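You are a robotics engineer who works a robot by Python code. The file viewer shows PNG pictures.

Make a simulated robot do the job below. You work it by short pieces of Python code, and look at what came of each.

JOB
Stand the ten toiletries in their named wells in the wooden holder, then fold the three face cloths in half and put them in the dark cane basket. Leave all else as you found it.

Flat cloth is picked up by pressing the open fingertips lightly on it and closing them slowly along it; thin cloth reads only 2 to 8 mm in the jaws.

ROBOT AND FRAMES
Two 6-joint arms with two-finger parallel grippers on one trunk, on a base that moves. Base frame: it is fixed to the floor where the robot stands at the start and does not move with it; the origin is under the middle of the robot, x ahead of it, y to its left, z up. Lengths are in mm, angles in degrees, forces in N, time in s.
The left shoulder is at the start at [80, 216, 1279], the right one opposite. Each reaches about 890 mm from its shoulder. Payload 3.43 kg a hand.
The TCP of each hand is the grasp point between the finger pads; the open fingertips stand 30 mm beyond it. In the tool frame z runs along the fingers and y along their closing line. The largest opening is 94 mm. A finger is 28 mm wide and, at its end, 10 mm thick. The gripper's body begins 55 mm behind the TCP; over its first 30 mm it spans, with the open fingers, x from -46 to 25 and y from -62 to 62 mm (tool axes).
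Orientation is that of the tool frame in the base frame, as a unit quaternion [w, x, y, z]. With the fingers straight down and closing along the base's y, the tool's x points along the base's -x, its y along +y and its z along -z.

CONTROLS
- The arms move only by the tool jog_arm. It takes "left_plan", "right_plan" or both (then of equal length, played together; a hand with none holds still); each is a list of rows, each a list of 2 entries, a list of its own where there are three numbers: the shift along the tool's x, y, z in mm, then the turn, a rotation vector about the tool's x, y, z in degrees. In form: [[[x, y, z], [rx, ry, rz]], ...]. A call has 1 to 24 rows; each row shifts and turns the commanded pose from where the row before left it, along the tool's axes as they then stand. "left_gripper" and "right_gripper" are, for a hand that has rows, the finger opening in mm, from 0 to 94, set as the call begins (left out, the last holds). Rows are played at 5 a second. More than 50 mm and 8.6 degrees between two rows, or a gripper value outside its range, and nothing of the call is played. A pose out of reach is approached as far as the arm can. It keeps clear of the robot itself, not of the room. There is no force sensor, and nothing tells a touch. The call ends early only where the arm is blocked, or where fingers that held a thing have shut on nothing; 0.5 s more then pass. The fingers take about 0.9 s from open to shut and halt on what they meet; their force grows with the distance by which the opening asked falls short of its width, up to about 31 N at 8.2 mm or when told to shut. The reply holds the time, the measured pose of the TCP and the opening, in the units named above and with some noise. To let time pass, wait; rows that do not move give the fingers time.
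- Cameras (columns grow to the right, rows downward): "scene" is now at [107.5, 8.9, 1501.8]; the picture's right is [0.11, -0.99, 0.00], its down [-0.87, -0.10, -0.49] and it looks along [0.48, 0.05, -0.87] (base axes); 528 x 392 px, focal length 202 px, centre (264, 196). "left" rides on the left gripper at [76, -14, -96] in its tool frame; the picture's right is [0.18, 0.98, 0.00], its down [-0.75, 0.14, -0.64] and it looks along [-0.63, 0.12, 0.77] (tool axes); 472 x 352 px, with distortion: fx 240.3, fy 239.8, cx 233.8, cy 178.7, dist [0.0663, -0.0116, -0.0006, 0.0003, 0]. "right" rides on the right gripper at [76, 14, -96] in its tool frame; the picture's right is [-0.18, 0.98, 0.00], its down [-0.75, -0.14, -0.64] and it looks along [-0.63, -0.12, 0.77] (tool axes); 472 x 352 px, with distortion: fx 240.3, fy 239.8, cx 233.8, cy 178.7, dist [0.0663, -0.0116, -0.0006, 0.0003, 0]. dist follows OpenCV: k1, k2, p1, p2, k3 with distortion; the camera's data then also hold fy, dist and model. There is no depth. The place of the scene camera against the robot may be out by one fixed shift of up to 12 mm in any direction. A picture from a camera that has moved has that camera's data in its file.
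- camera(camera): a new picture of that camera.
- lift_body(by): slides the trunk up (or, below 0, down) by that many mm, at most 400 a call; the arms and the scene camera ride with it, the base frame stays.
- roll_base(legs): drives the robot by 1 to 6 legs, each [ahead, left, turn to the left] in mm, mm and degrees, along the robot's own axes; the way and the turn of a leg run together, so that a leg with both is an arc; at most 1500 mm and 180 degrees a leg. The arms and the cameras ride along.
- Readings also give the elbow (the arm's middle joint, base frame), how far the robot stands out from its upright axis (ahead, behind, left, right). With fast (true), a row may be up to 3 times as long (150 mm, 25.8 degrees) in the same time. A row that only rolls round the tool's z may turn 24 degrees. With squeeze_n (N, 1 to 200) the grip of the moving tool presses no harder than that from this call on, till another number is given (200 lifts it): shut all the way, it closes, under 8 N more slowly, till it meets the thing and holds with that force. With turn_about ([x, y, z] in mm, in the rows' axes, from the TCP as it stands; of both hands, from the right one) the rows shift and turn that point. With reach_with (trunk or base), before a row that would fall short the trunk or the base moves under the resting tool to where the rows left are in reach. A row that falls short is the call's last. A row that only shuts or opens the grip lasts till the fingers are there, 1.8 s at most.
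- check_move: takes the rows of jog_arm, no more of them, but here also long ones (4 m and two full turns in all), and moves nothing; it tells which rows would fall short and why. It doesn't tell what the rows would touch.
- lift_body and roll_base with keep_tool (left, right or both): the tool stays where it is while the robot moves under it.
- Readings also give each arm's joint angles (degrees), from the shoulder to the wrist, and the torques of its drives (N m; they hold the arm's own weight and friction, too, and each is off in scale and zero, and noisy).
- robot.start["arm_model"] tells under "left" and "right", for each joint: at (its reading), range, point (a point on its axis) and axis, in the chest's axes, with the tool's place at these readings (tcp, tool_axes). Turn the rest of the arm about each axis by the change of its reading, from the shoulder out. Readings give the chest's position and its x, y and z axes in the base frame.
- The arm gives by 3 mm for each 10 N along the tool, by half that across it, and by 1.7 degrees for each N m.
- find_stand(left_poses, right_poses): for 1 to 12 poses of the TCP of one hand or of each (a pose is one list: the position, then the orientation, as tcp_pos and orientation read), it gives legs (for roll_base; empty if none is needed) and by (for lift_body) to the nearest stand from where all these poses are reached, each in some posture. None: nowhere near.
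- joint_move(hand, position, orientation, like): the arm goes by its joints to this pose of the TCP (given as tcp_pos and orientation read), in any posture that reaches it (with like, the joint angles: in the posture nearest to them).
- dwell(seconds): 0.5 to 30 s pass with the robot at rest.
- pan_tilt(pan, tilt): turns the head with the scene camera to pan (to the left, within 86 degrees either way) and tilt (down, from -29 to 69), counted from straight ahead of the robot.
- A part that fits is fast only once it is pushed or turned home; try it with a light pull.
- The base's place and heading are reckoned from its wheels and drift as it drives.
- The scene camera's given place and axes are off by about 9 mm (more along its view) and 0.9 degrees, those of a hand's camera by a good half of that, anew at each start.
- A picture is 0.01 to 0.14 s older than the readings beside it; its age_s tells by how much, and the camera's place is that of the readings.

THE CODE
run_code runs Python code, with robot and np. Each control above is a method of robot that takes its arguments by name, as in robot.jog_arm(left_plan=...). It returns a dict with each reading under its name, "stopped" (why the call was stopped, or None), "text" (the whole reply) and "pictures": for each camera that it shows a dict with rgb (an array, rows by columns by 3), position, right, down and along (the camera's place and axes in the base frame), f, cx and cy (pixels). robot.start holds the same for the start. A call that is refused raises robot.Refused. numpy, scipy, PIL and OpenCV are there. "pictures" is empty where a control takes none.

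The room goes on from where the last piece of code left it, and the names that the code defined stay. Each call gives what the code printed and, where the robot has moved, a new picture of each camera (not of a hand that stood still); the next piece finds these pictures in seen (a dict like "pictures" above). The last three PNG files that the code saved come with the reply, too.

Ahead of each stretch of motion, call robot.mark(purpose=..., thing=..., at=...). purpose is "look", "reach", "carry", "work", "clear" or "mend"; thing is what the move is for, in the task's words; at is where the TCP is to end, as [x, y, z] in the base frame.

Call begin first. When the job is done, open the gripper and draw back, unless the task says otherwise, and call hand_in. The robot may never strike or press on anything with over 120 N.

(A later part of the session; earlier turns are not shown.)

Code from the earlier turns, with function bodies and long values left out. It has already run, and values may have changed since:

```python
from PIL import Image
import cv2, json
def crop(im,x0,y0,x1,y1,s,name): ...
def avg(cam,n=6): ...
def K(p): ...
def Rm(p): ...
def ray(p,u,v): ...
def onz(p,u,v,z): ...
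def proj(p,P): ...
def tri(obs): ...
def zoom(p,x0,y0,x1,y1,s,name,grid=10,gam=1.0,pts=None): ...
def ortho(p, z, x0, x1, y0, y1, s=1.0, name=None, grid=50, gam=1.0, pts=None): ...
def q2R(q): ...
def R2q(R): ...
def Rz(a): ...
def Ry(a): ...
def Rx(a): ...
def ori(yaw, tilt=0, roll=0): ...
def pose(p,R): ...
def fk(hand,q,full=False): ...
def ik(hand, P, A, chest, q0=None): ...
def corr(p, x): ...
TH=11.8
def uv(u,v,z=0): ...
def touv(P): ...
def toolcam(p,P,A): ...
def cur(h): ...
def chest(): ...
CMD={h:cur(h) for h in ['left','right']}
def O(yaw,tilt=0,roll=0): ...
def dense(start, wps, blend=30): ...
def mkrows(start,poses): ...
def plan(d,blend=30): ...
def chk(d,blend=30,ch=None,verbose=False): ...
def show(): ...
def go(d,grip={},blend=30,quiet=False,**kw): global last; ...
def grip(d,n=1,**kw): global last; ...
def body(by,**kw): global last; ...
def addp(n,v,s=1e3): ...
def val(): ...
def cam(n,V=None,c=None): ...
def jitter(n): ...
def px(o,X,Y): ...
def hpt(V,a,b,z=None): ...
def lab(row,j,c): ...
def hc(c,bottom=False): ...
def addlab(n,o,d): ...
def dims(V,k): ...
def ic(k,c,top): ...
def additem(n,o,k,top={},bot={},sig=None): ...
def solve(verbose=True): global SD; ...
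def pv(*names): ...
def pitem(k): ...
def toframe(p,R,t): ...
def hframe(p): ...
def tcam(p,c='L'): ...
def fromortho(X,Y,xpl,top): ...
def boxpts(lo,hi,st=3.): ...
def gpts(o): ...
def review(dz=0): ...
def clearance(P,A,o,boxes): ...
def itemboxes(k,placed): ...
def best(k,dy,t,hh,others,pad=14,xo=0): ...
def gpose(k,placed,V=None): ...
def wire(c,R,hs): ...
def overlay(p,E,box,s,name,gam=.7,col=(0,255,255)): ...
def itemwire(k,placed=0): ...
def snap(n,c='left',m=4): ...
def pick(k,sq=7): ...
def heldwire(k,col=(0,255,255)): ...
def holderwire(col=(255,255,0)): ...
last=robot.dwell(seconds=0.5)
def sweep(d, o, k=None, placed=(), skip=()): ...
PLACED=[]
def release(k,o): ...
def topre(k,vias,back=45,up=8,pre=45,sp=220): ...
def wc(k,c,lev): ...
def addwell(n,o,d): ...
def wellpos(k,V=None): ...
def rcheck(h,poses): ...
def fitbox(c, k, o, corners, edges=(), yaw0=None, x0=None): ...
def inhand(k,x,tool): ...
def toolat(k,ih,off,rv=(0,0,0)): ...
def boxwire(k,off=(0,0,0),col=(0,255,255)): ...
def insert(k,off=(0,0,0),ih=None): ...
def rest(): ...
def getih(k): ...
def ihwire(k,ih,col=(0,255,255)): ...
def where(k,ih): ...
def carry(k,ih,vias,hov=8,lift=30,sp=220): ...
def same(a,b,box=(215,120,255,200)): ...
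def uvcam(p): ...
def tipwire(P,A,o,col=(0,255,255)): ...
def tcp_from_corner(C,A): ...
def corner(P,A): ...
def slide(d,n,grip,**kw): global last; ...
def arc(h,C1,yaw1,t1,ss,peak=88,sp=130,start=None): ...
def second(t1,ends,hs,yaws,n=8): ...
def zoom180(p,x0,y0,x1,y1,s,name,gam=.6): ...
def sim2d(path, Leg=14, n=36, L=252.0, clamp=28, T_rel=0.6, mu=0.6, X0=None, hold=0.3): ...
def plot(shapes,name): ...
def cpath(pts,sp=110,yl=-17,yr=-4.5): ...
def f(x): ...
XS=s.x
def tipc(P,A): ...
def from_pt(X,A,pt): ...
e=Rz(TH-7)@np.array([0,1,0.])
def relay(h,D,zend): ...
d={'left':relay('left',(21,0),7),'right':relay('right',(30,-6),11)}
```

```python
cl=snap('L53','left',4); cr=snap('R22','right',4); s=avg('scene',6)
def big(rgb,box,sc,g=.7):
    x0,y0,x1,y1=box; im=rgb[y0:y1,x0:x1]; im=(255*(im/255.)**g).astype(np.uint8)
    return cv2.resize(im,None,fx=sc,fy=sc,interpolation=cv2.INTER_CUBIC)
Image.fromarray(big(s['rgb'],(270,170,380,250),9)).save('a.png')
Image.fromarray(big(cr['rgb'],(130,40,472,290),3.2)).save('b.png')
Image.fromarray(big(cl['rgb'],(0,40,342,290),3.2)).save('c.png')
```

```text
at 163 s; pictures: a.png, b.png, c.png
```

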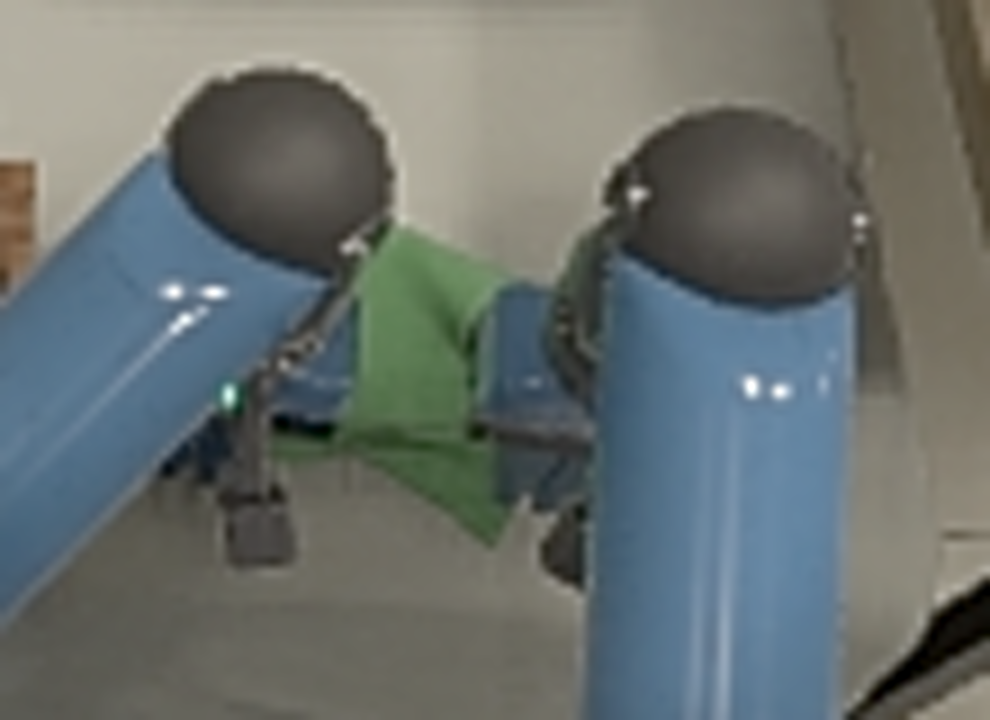

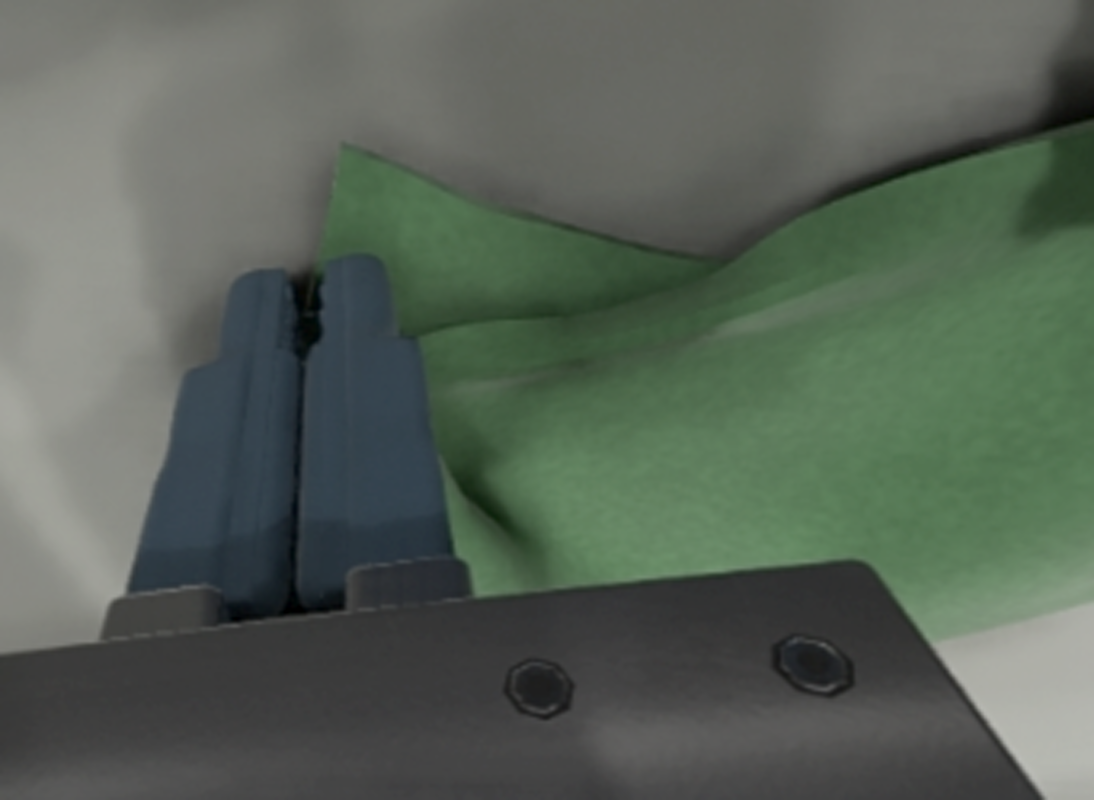

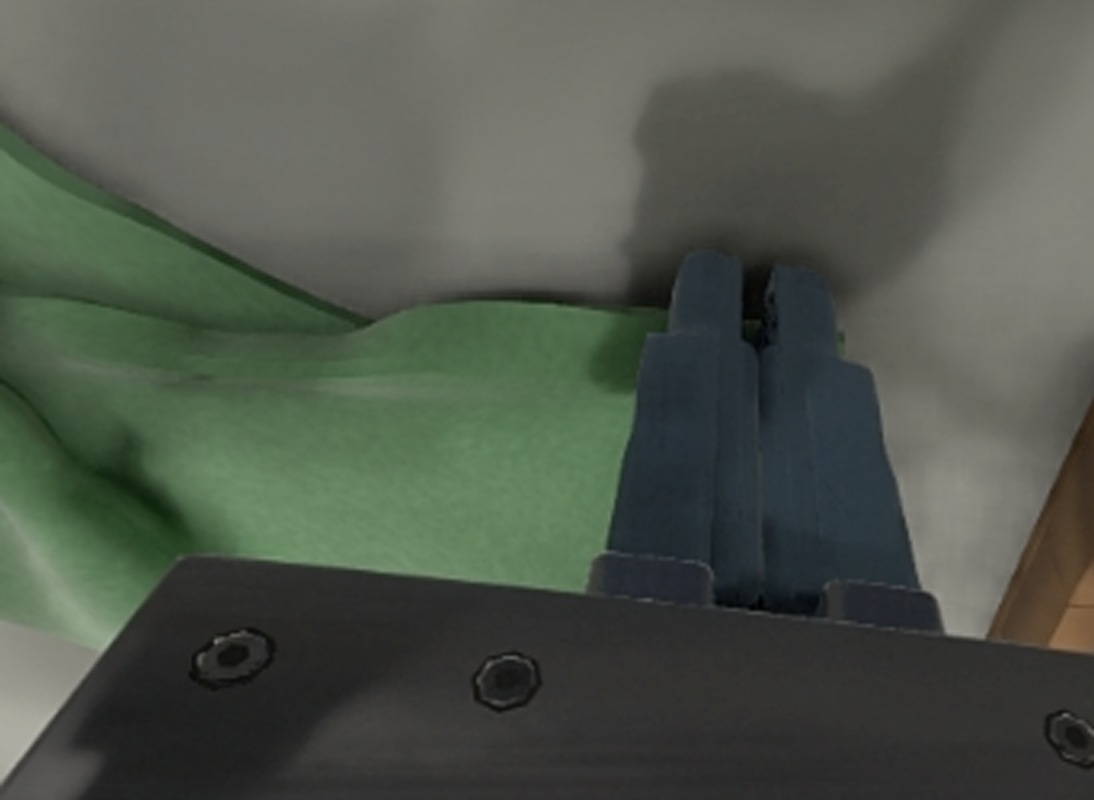

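```python
ch0=chest().copy()
for dz in [0,60,120,180,240]:
    ch=ch0+[0,0,dz,0]; out=[]
    for (u,z,t) in [(526,598,0),(526,860,0),(526,860,20),(526,860,35),(600,780,15),(660,720,10),(660,720,25),(590,680,10)]:
        o=[]
        for h,v in [('left',-165),('right',-311)]:
            q,e=ik(h,uv(u,v,z),O(-7,t),ch,last[h+'_joint angles']); o.append('%3.0f/%4.0f'%(e,q[5]))
        out.append(' '.join(o))
    print(dz,' | '.join(out))
a=ortho(uvcam(cl),565,450,700,-420,-60,2.5,'a.png',50,.7); b=ortho(uvcam(cr),565,450,700,-420,-60,2.5,'b.png',50,.7)
```

```text
0   0/-104   0/-109 | 107/-115 122/-115 |  56/-115  64/-115 |  14/-115  37/-115 |  13/-115  29/-115 |   0/-108   0/-115 |   0/ -97   0/-100 |   0/-108   0/-112
60   0/ -94   0/ -98 |  76/-115  90/-115 |  27/-115  31/-115 |   0/-110   6/-109 |   0/-110   0/-114 |   0/ -99   0/-105 |   0/ -88   0/ -90 |   0/ -98   0/-101
120   0/ -82   0/ -87 |  45/-115  58/-115 |   0/-114   0/-115 |   0/-101   0/ -94 |   0/-100   0/-103 |   0/ -89   0/ -95 |   0/ -78   0/ -80 |   0/ -87   0/ -91
180   0/ -68   0/ -76 |  11/-115  26/-115 |   0/-104   0/-102 |   0/ -91   0/ -81 |   0/ -90   0/ -92 |   0/ -77   0/ -84 |   0/ -67   0/ -69 |   0/ -76   0/ -80
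240  13/ -44   0/ -62 |   0/-108   0/-113 |   0/ -94   0/ -90 |   0/ -81   0/ -69 |   0/ -80   0/ -82 |   0/ -62   0/ -73 |   0/ -54   0/ -58 |   0/ -62   0/ -69
at 163 s; pictures: a.png, b.png
```

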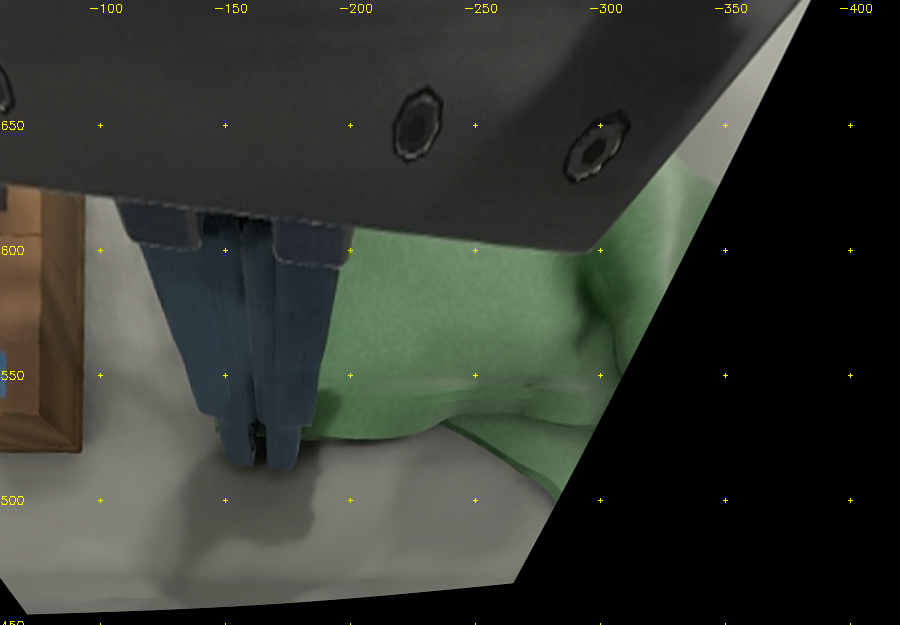

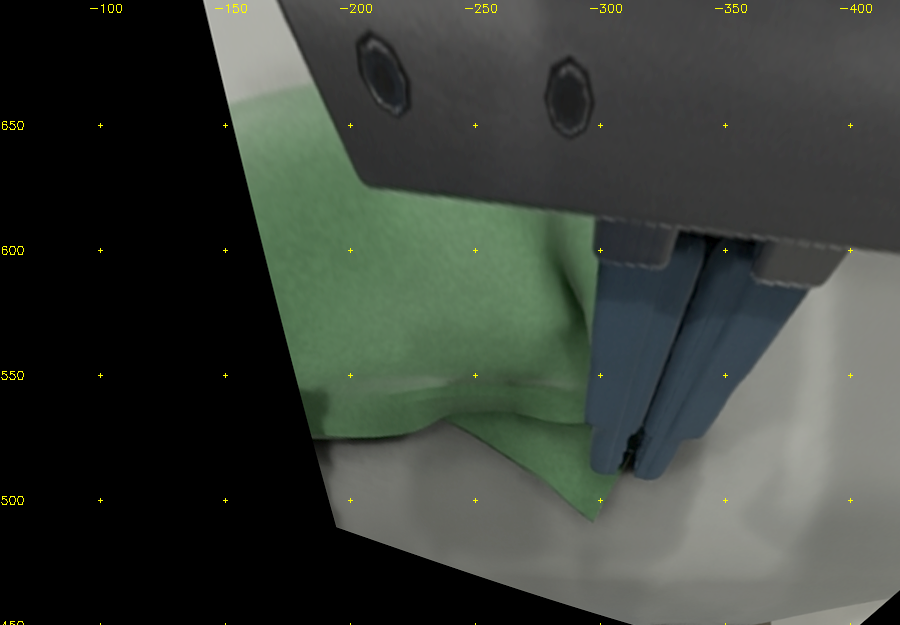

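```python
robot.mark(purpose='mend',thing='green face cloth',at=list(map(float,uv(530,-163,850))))
body(190)
A1=O(-7,10)
d={'left':[(uv(530,-163,850),A1,130)],'right':[(uv(527,-313,850),A1,130)]}
chk(d); go(d)
s=avg('scene',4)
Image.fromarray(big(s['rgb'],(250,150,400,270),7)).save('a.png')
```

```text
left uv [ 526.3 -165.5  786.6] err [ 0.4 -0.5 -1.9] ang 0.2 w 4.5 q [-41.3, 15.6, 0.0, 88.6, 0.0, -104.3, 36.2]
right uv [ 519.9 -310.3  785.6] err [-0.7  0.7 -1.4] ang 0.3 w 5.6 q [1.9, -2.1, 0.0, 110.6, 0.2, -108.6, 3.3]
chest [ 123.3  -47.2 1288.6   10. ] stopped None
left 3 rows maxerr 0.0 min [ -43.5   13.6    0.    93.9   -6.5 -108.2   35.9] max [ -42.    14.7    0.   102.5   -2.1 -105.9   36.2] end [ -43.5   13.6    0.   102.5   -6.5 -108.2   35.9]
right 3 rows maxerr 0.0 min [   1.8   -3.5    0.   115.3   -0.6 -110.1    3.2] max [   1.9   -2.7    0.   123.6   -0.2 -109.2    3.3] end [   1.8   -3.5    0.   123.6   -0.6 -110.1    3.2]
left uv [ 529.9 -163.6  849.6] err [ 0.1 -0.6 -0.4] ang 0.3 w 4.5 q [-43.5, 13.7, 0.0, 102.4, -6.3, -108.2, 35.8]
right uv [ 526.4 -312.2  849.5] err [-0.8  0.6 -0.5] ang 0.2 w 5.9 q [1.6, -3.6, 0.0, 123.7, -0.7, -110.0, 3.2]
chest [ 123.2  -47.4 1288.5   10. ] stopped None
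at 168 s; pictures: scene, right, left, a.png
```

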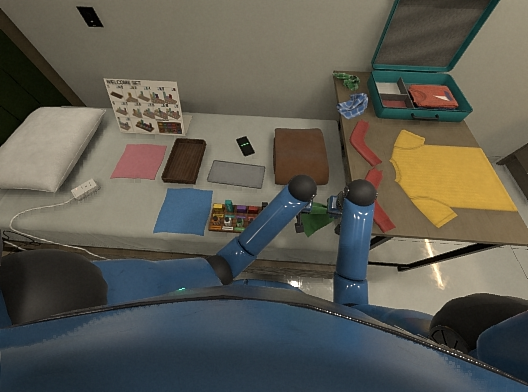

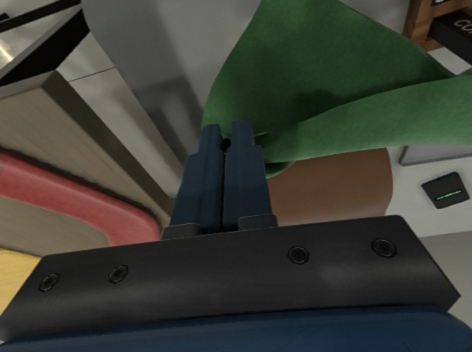

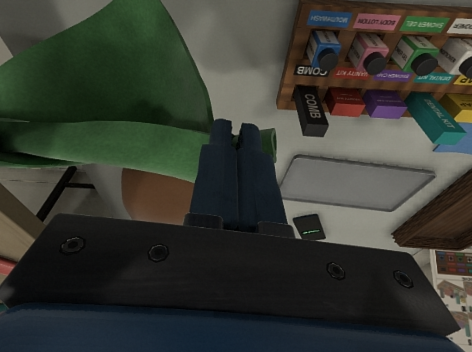

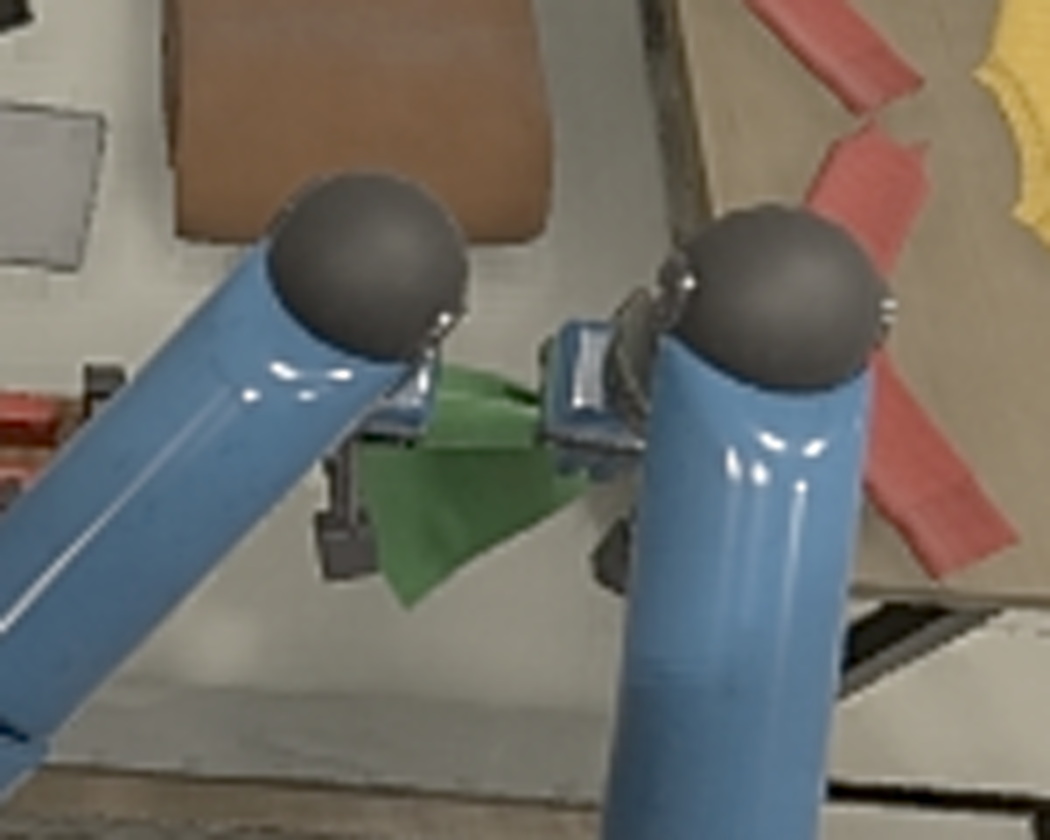

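```python
cl=snap('L54','left',6); cr=snap('R23','right',6); s=avg('scene',6)
Image.fromarray(big(cr['rgb'],(150,0,472,240),4,.55)[::-1,::-1]).save('b.png')
Image.fromarray(big(cl['rgb'],(0,0,322,240),4,.55)[::-1,::-1]).save('c.png')
```

```text
at 168 s; pictures: b.png, c.png
```

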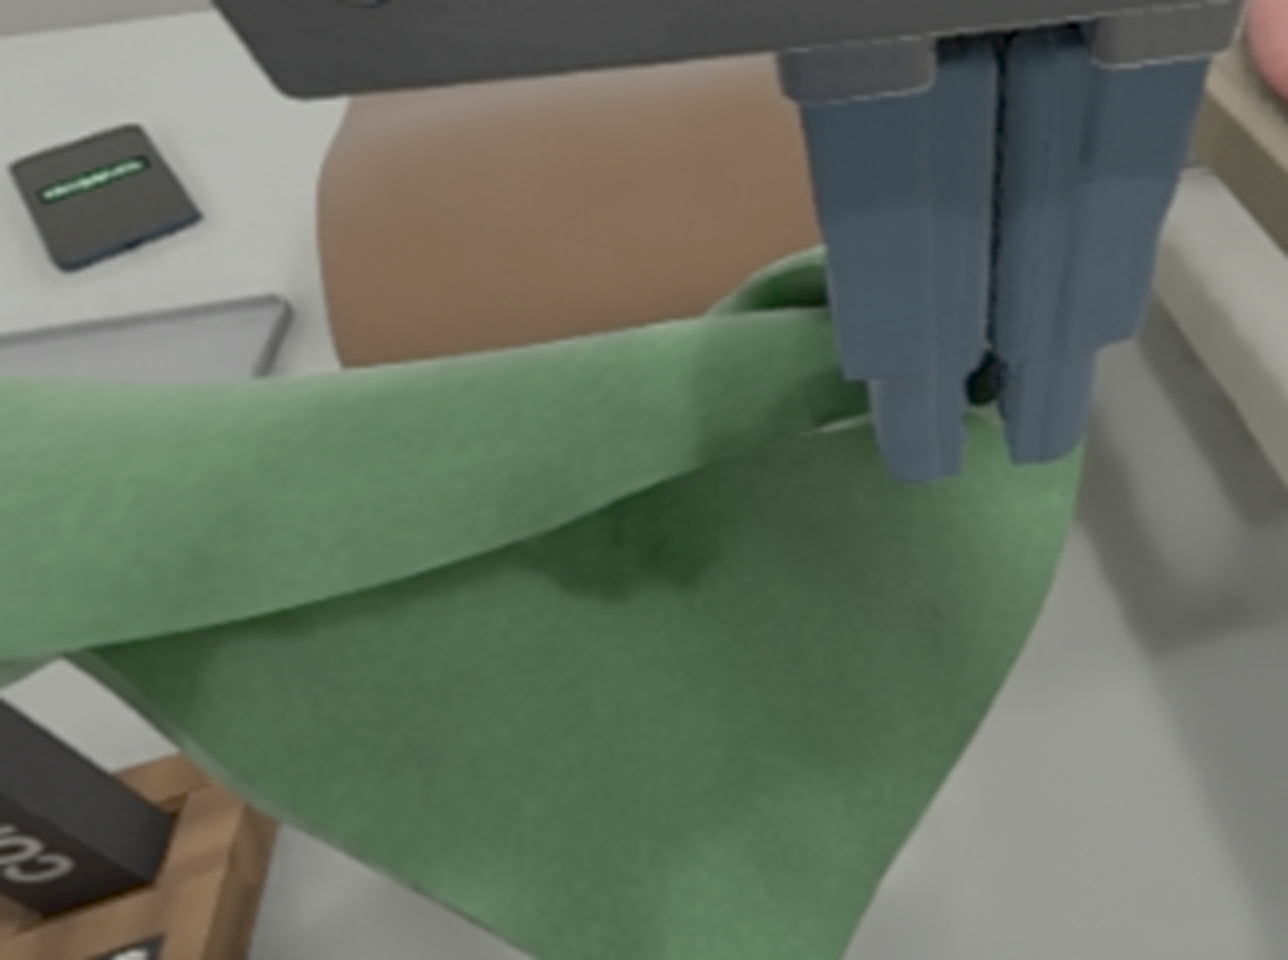

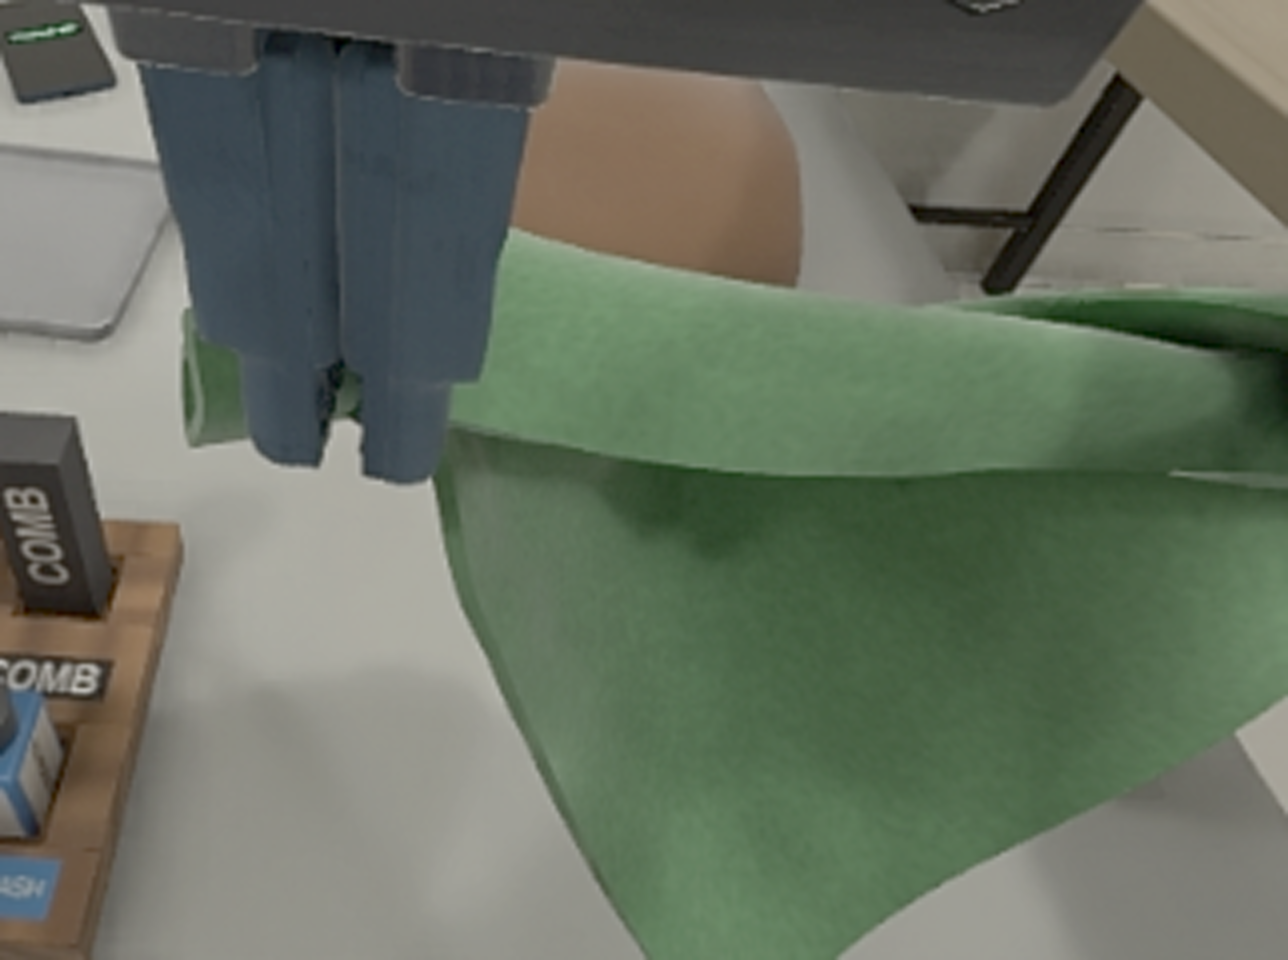

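```python
sc=corr(s,XS)
# hanging corner in scene
Image.fromarray(big(s['rgb'],(285,190,345,245),16,.7)).save('a.png')
def inter(l1,l2):
    a=np.cross([*l1[0],1],[*l1[1],1]); b=np.cross([*l2[0],1],[*l2[1],1]); c=np.cross(a,b); return c[:2]/c[2]
fl=lambda X,Y:(322-X/4-.5,240-Y/4-.5)
fr=lambda X,Y:(472-X/4-.5,240-Y/4-.5)
cL=inter((fl(560,800),fl(650,958)),(fl(900,915),fl(838,958))); print(cL)
cR=inter((fr(330,850),fr(535,958)),(fr(885,875),fr(845,958))); print(cR)
X,res=tri([(sc,308,236.3),(cl,*cL),(cr,*cR)]); print(touv(X),res)
for h in CMD: print(h,touv(tipc(*cur(h))))
# ray of the loop
for X_,Y_ in [(195,445),(187,312),(440,475),(465,600),(340,415)]:
    r=ray(cl,*fl(X_,Y_)); print((X_,Y_),[touv(cl['position']+r*t).round() for t in (140,170,200,230,260)])
```

```text
[145.7 -23.4]
[275.9 -32.6]
[ 499.  -254.6  641.8] [array([-0.7,  0.2]), array([-3.1,  0.8]), array([-0.3,  0.4])]
left [ 535.  -164.3  820. ]
right [ 531.5 -312.8  820. ]
(195, 445) [array([ 521., -142.,  821.]), array([ 539., -137.,  798.]), array([ 557., -132.,  774.]), array([ 575., -127.,  751.]), array([ 593., -122.,  727.])]
(187, 312) [array([ 535., -139.,  834.]), array([ 556., -134.,  813.]), array([ 577., -128.,  792.]), array([ 597., -122.,  771.]), array([ 618., -117.,  750.])]
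(440, 475) [array([ 521., -177.,  819.]), array([ 539., -179.,  795.]), array([ 556., -181.,  771.]), array([ 574., -183.,  747.]), array([ 592., -186.,  722.])]
(465, 600) [array([ 507., -181.,  810.]), array([ 522., -184.,  784.]), array([ 537., -187.,  759.]), array([ 552., -190.,  733.]), array([ 566., -193.,  707.])]
(340, 415) [array([ 527., -162.,  823.]), array([ 546., -161.,  800.]), array([ 565., -160.,  777.]), array([ 584., -160.,  753.]), array([ 603., -159.,  730.])]
at 168 s; pictures: a.png
```

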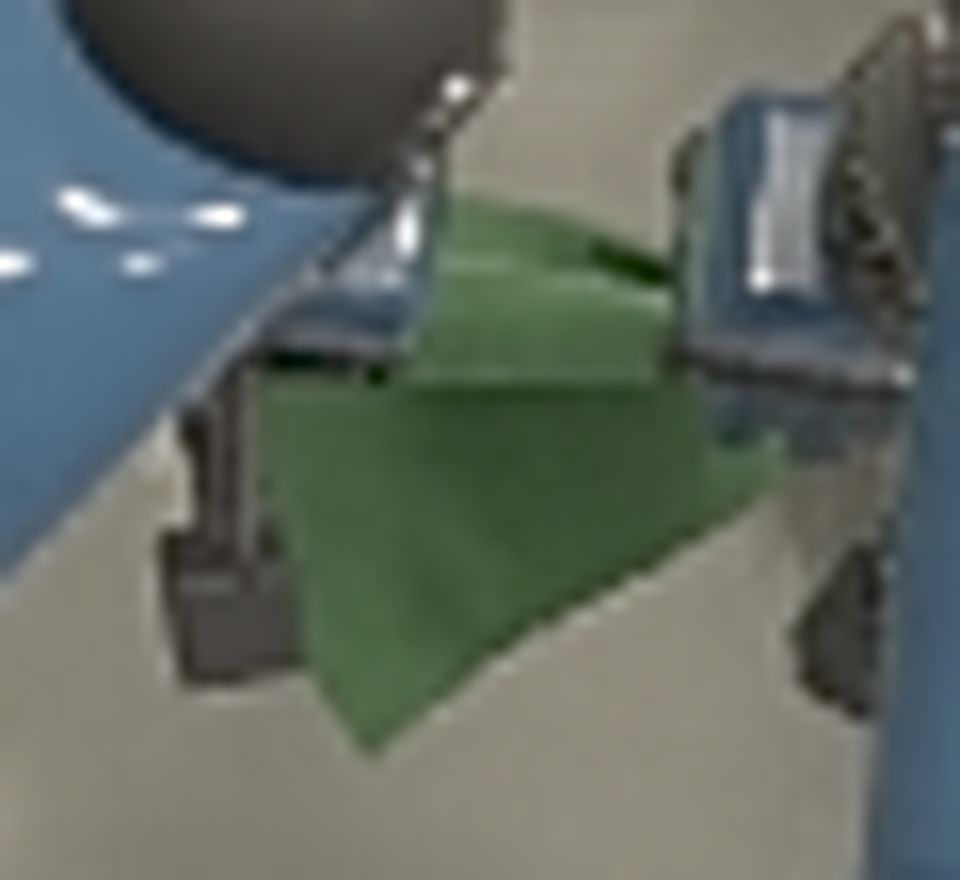

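```python
def W(u,v,z,A,sp=120,bl=15): return (from_pt(uv(u,v,z),A,[0,0,30]),A,sp,bl)
Aa=O(-19,10,-15)
d1={'left':[W(575,-255,728,Aa)],'right':[W(547,-387,793,Aa)]}
chk(d1)
Ab=O(-19,12,-10); Ac=O(-19,12,0)
d2={'left':d1['left']+[W(572,-225,680,Aa),W(565,-180,615,Ab),W(560,-143,569,Ac)],'right':d1['right']+[W(550,-355,750,Aa),W(556,-310,690,Ab),W(529,-290,569,Ac)]}
chk(d2)
sweep(d2,5,None,PLACED)
ps,rows=plan(d2)
print(robot.check_move(left_plan=rows['left'],right_plan=rows['right'])['text'])
```

```text
left 6 rows maxerr 0.0 min [ -43.2   14.     0.    72.9   -4.7 -105.2   21.3] max [-40.4  21.4   0.  100.1  10.1 -79.4  34.9] end [-40.4  21.4   0.   72.9  10.1 -79.4  21.3]
right 6 rows maxerr 0.0 min [   1.8   -3.2    0.   112.5  -17.8 -109.8    3.8] max [   2.7    0.4    0.   122.6   -2.6 -106.4    9.8] end [   2.7    0.4    0.   112.5  -17.8 -106.4    9.8]
left 14 rows maxerr 0.0 min [ -43.2   14.     0.    52.9   -5.1 -105.3   16.4] max [-36.9  20.7   0.  100.2  11.  -57.4  35. ] end [-38.6  15.6   0.   52.9  -5.1 -57.4  23.7]
right 14 rows maxerr 0.0 min [  -7.2   -5.1    0.    78.5  -17.8 -109.5    4.2] max [  2.4  -0.    0.  121.9  -4.  -62.5  25.7] end [ -4.8  -5.    0.   78.5  -5.  -62.5  23.9]
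hand {'mouth': 32.1, 'comb': 51.1, 'lotion': 81.4} load {}
every row is in reach
at 168 s; pictures: scene
```

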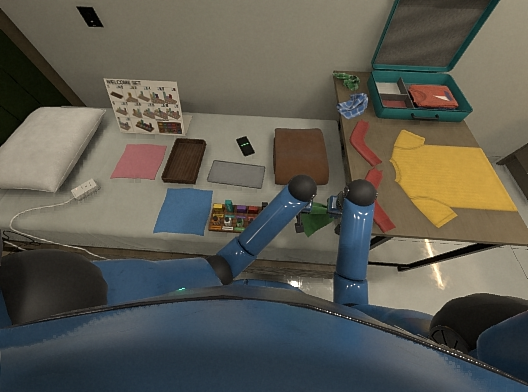

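```python
robot.mark(purpose='mend',thing='green face cloth',at=list(map(float,d1['left'][-1][0])))
go(d1)
cl=snap('L55','left',3); cr=snap('R24','right',3); s=avg('scene',4)
Image.fromarray(big(s['rgb'],(270,160,400,260),8)).save('a.png')
Image.fromarray(np.hstack([big(cl['rgb'],(0,0,322,240),2.3,.55)[::-1,::-1],big(cr['rgb'],(150,0,472,240),2.3,.55)[::-1,::-1]])).save('b.png')
```

```text
left uv [ 573.5 -246.3  756.6] err [ 0.7 -0.1  0.1] ang 0.4 w 4.2 q [-40.5, 21.4, 0.0, 73.0, 9.7, -79.3, 21.7]
right uv [ 545.1 -378.   820.8] err [ 0.3  0.1 -0.7] ang 0.0 w 5.9 q [2.7, 0.4, 0.0, 112.5, -17.7, -106.3, 9.8]
chest [ 123.3  -47.3 1288.6   10. ] stopped None
at 173 s; pictures: scene, right, left, a.png, b.png
```

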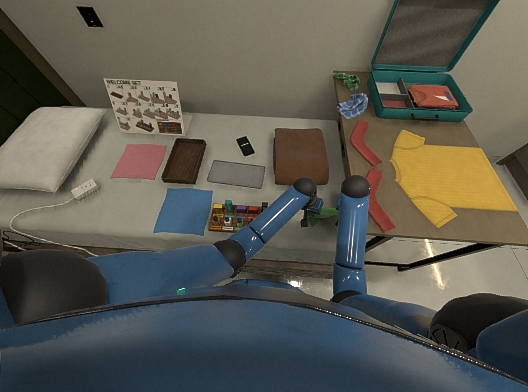

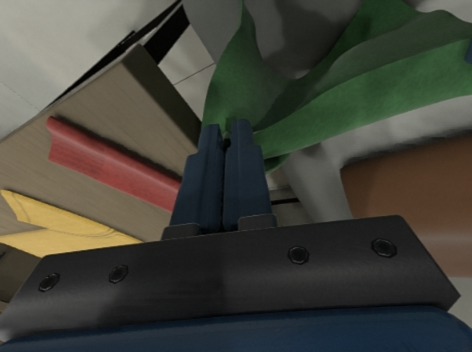

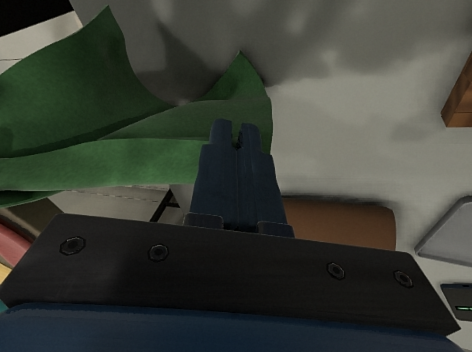

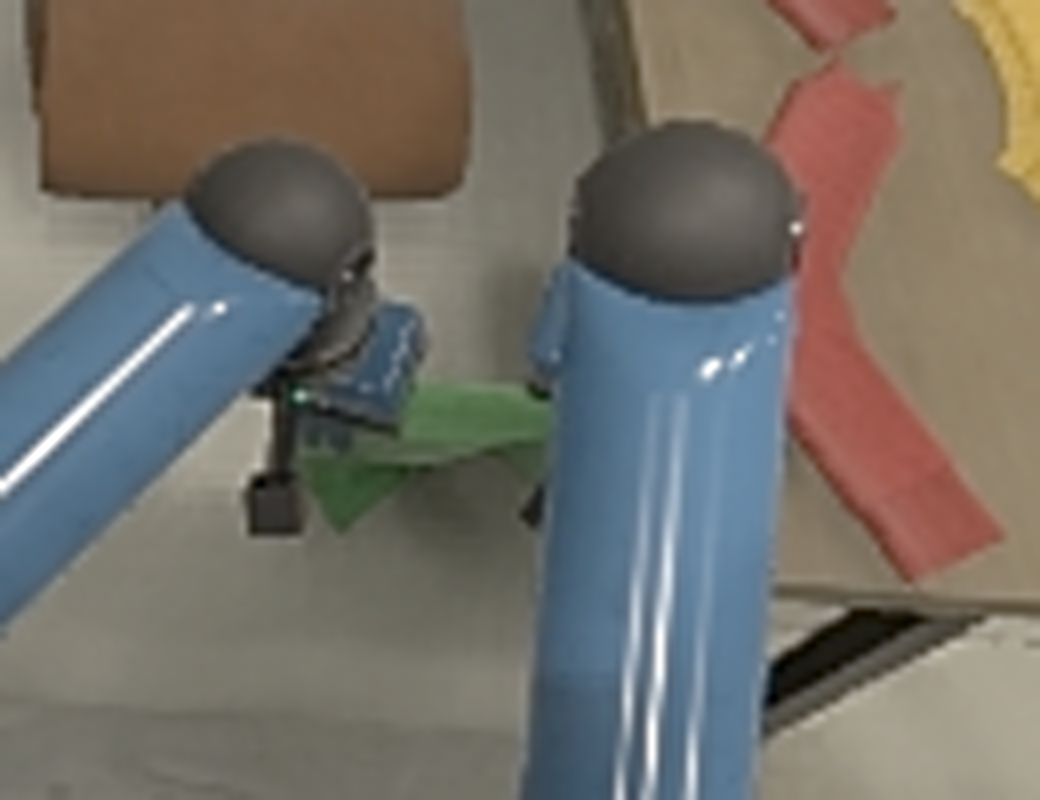

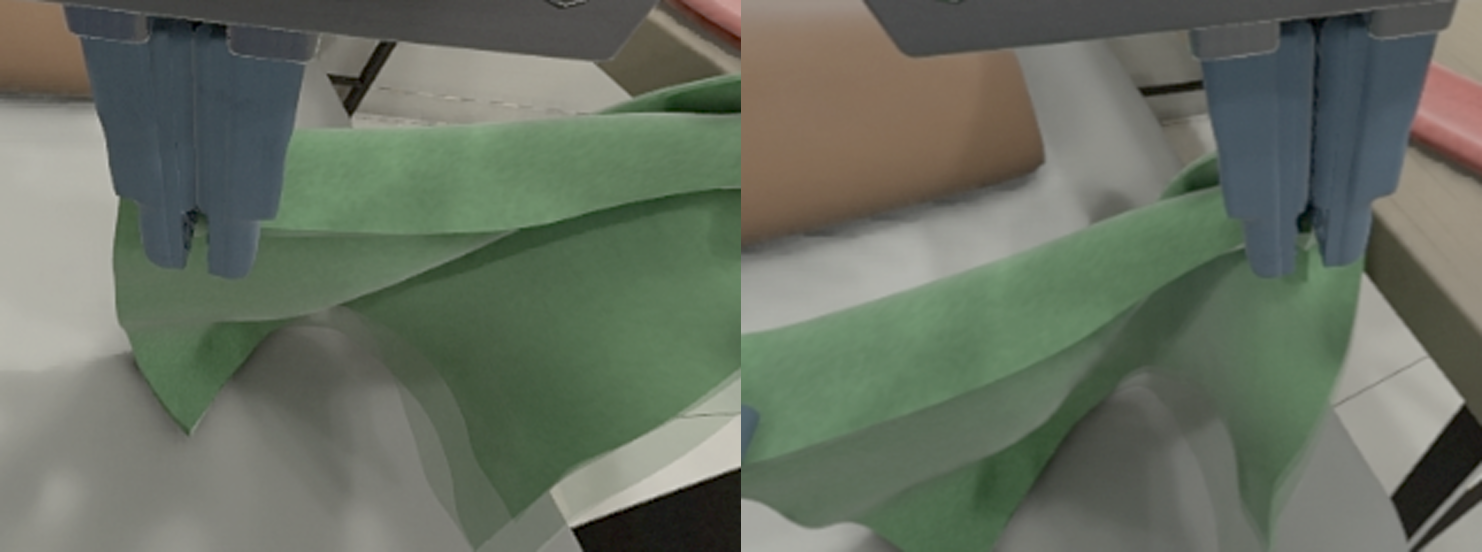

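```python
cl=snap('L55','left',4); cr=snap('R24','right',4); s=avg('scene',4); sc=corr(s,XS)
Image.fromarray(big(cl['rgb'],(0,0,322,240),4,.55)[::-1,::-1]).save('a.png')
Image.fromarray(big(cr['rgb'],(150,0,472,240),4,.55)[::-1,::-1]).save('b.png')
```

```text
at 173 s; pictures: a.png, b.png
```

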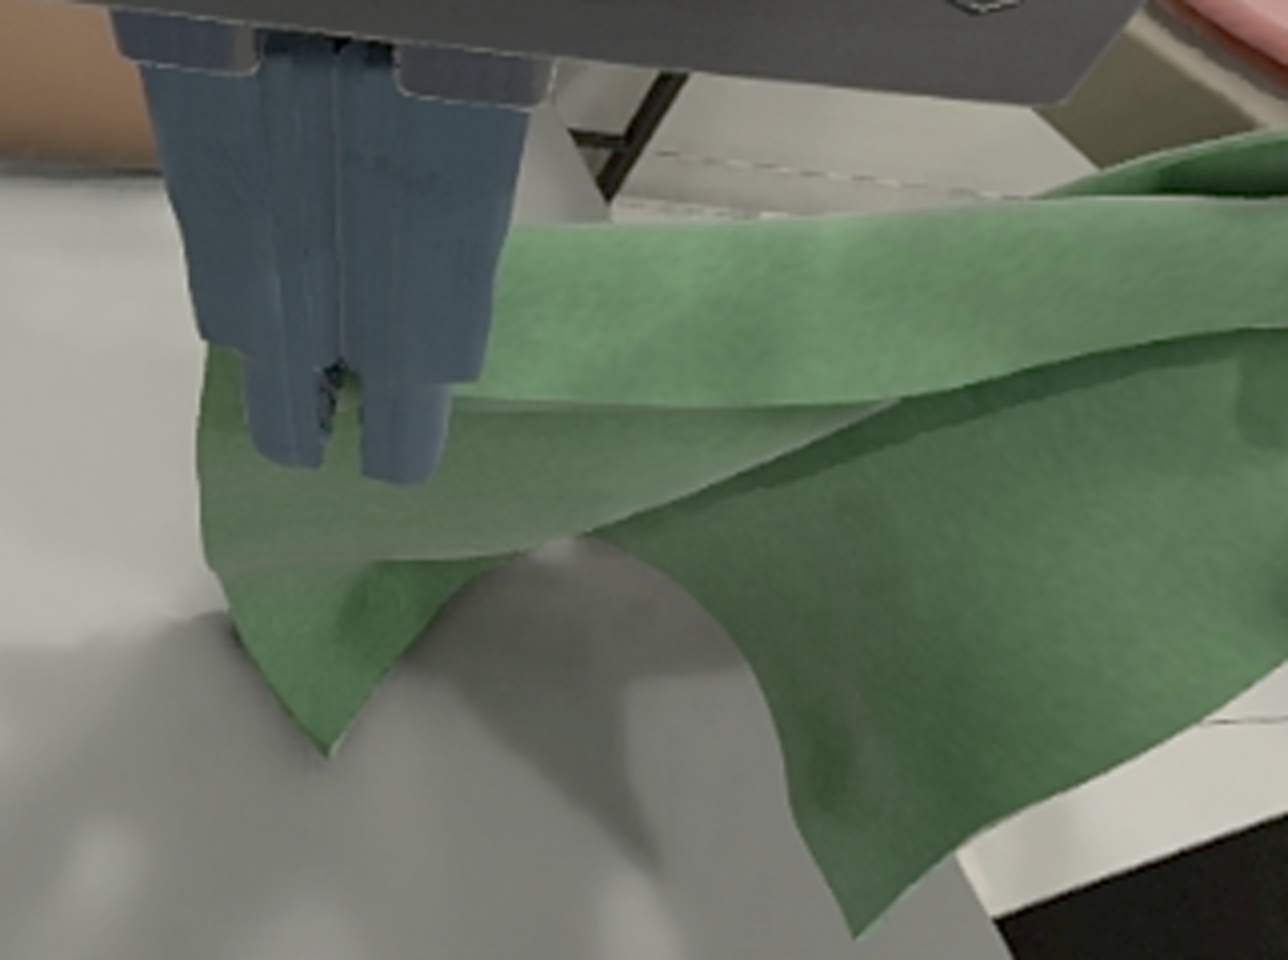

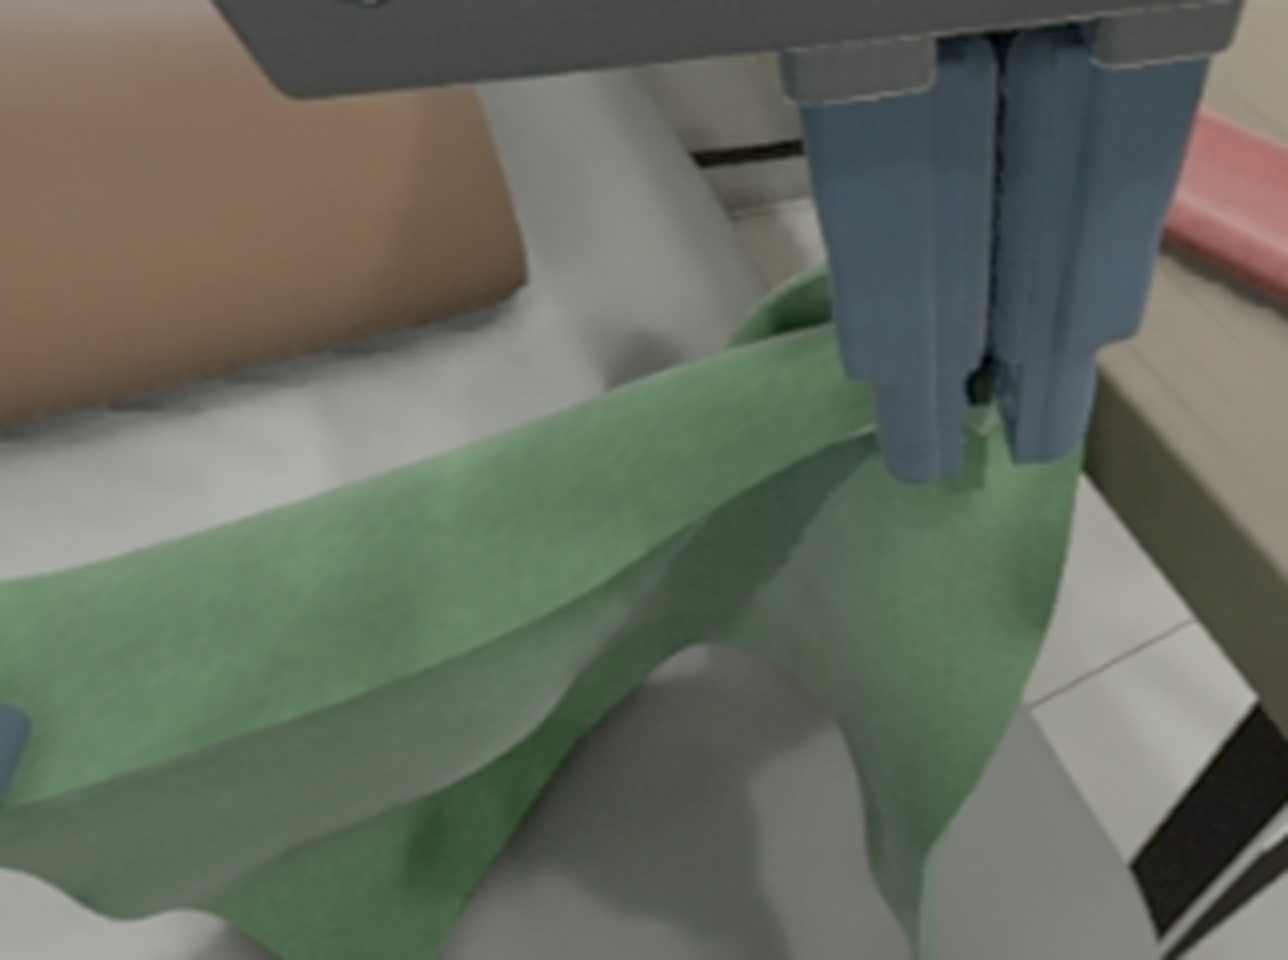

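```python
As=O(-5,18)
d1={'left':[W(540,-215,800,O(-12,14,-5),150,25),W(497,-176,812,As,150)],'right':[W(520,-362,812,O(-12,14,-5),150,25),W(490,-327,812,As,150)]}
chk(d1)
ps,rows=plan(d1); t=robot.check_move(left_plan=rows['left'],right_plan=rows['right'])['text']; print(t)
if 'every row' in t:
    robot.mark(purpose='mend',thing='green face cloth',at=list(map(float,d1['left'][-1][0])))
    go(d1)
    import time; time.sleep(1.0)
    cl=snap('L56','left',2); cr=snap('R25','right',2); s=avg('scene',4)
    Image.fromarray(big(s['rgb'],(260,170,390,270),8)).save('a.png')
    Image.fromarray(np.hstack([big(cl['rgb'],(0,0,322,240),2.3,.55)[::-1,::-1],big(cr['rgb'],(150,0,472,240),2.3,.55)[::-1,::-1]])).save('b.png')
```

```text
left 5 rows maxerr 0.0 min [ -52.1    7.2    0.    79.3  -13.8 -102.8   24.9] max [-41.6  19.2   0.  108.    6.8 -83.3  44.4] end [ -52.1    7.2    0.   108.   -13.8 -102.8   44.4]
right 5 rows maxerr 0.0 min [   3.4  -16.3    0.   116.   -15.1 -105.8   -2.4] max [  6.1  -1.6   0.  132.1   0.8 -97.8   8. ] end [  5.8 -16.3   0.  132.1   0.8 -97.8  -2.4]
every row is in reach
left uv [ 488.5 -175.5  839.9] err [ 0.8 -0.2 -0.6] ang 0.1 w 4.2 q [-52.1, 7.3, 0.0, 107.8, -13.9, -102.7, 44.3]
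right uv [ 480.7 -324.8  841.1] err [-0.3  1.4  0.6] ang 0.4 w 5.9 q [5.5, -16.5, 0.0, 132.4, 0.7, -97.6, -2.2]
chest [ 123.2  -47.3 1288.6   10. ] stopped None
at 178 s; pictures: scene, right, left, a.png, b.png
```

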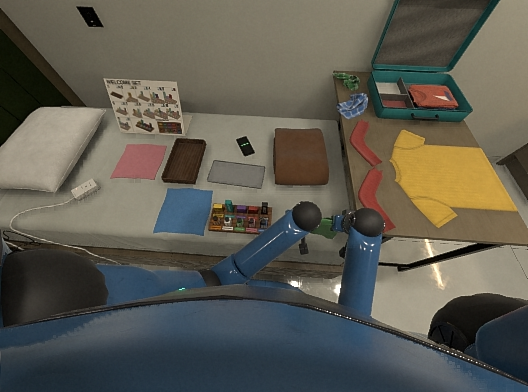

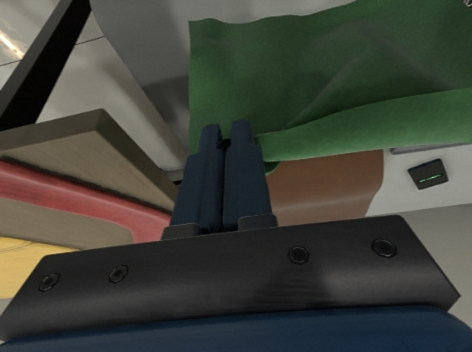

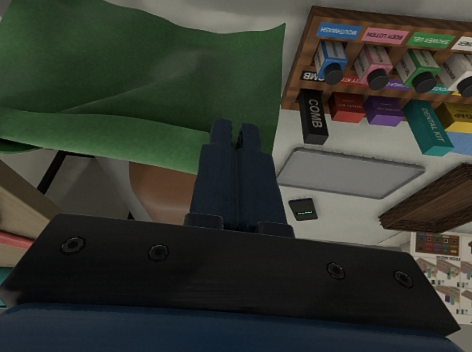

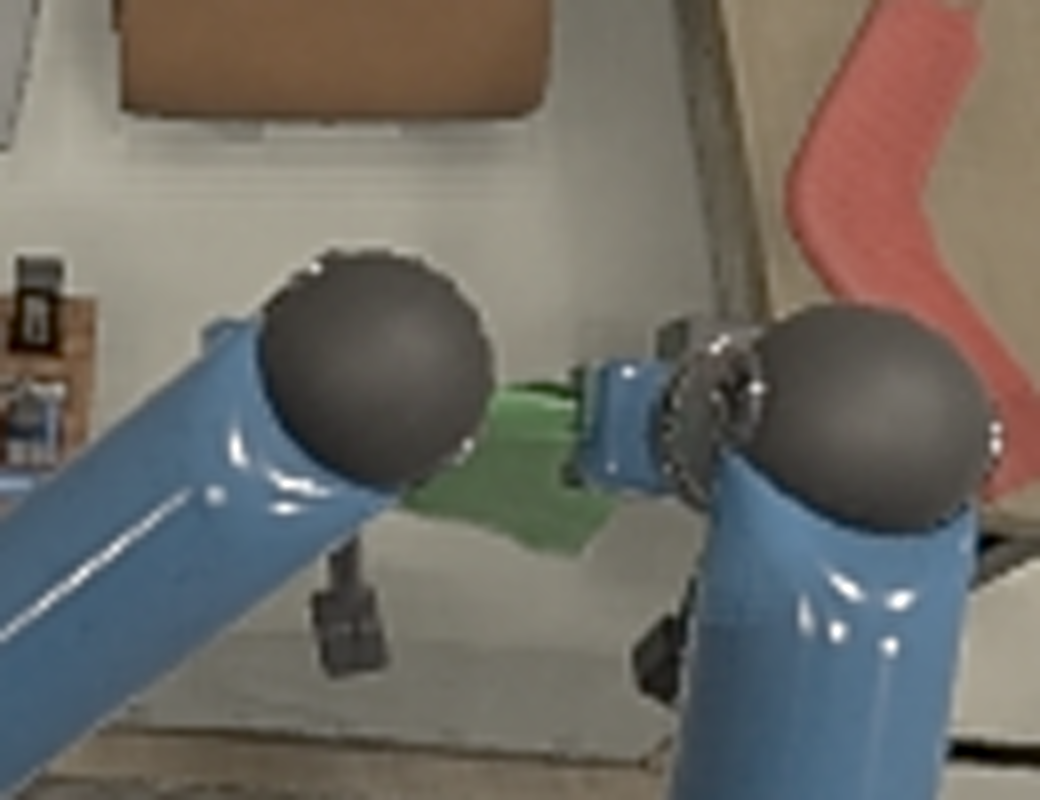

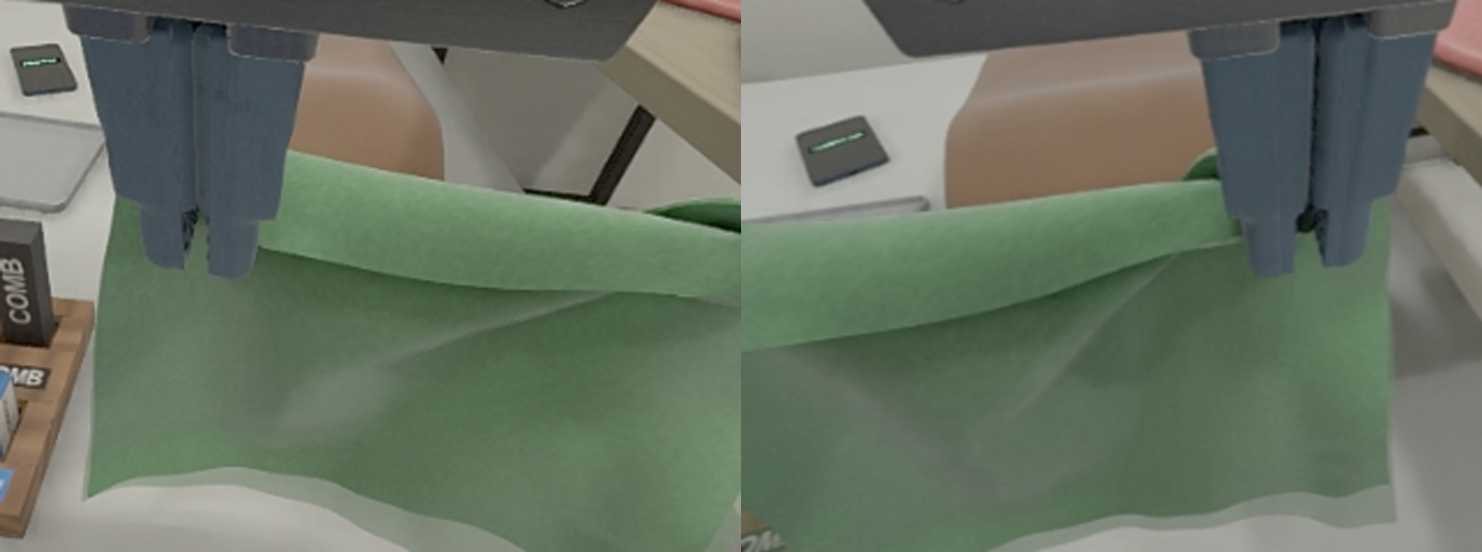

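```python
time.sleep(1.5)
cl=snap('L56','left',1); cr=snap('R25','right',1); s=avg('scene',1); sc=corr(s,XS)
def gmask(rgb):
    r=rgb.astype(float); return ((r[...,1]>r[...,0]*1.25+2)&(r[...,1]>r[...,2]*1.2+2))
def extreme(m,d,box):
    ys,xs=np.nonzero(m); k=(xs>=box[0])&(xs<box[2])&(ys>=box[1])&(ys<box[3]); xs,ys=xs[k],ys[k]; i=np.argmax(xs*d[0]+ys*d[1]); return xs[i],ys[i]
pl=extreme(gmask(cl['rgb']),(1,-1),(240,0,300,120)); pr=extreme(gmask(cr['rgb']),(-1,-1),(150,0,260,120)); print(pl,pr)
for c,p in [(cl,pl),(cr,pr)]: print([touv(onz(c,*p,z)).round() for z in (570,590,610,630)])
Image.fromarray(big(s['rgb'],(290,200,360,260),12)).save('a.png')
print([proj(sc,onz(cr,*pr,z))[0].round(1) for z in (570,590,610,630)])
```

```text
(np.int64(284), np.int64(25)) (np.int64(190), np.int64(22))
[array([ 542., -119.,  570.]), array([ 532., -123.,  590.]), array([ 523., -126.,  610.]), array([ 514., -130.,  630.])]
[array([ 525., -376.,  570.]), array([ 517., -372.,  590.]), array([ 508., -367.,  610.]), array([ 500., -363.,  630.])]
[array([329.5, 237.4]), array([329.9, 237.8]), array([330.4, 238.2]), array([330.9, 238.7])]
at 180 s; pictures: a.png
```

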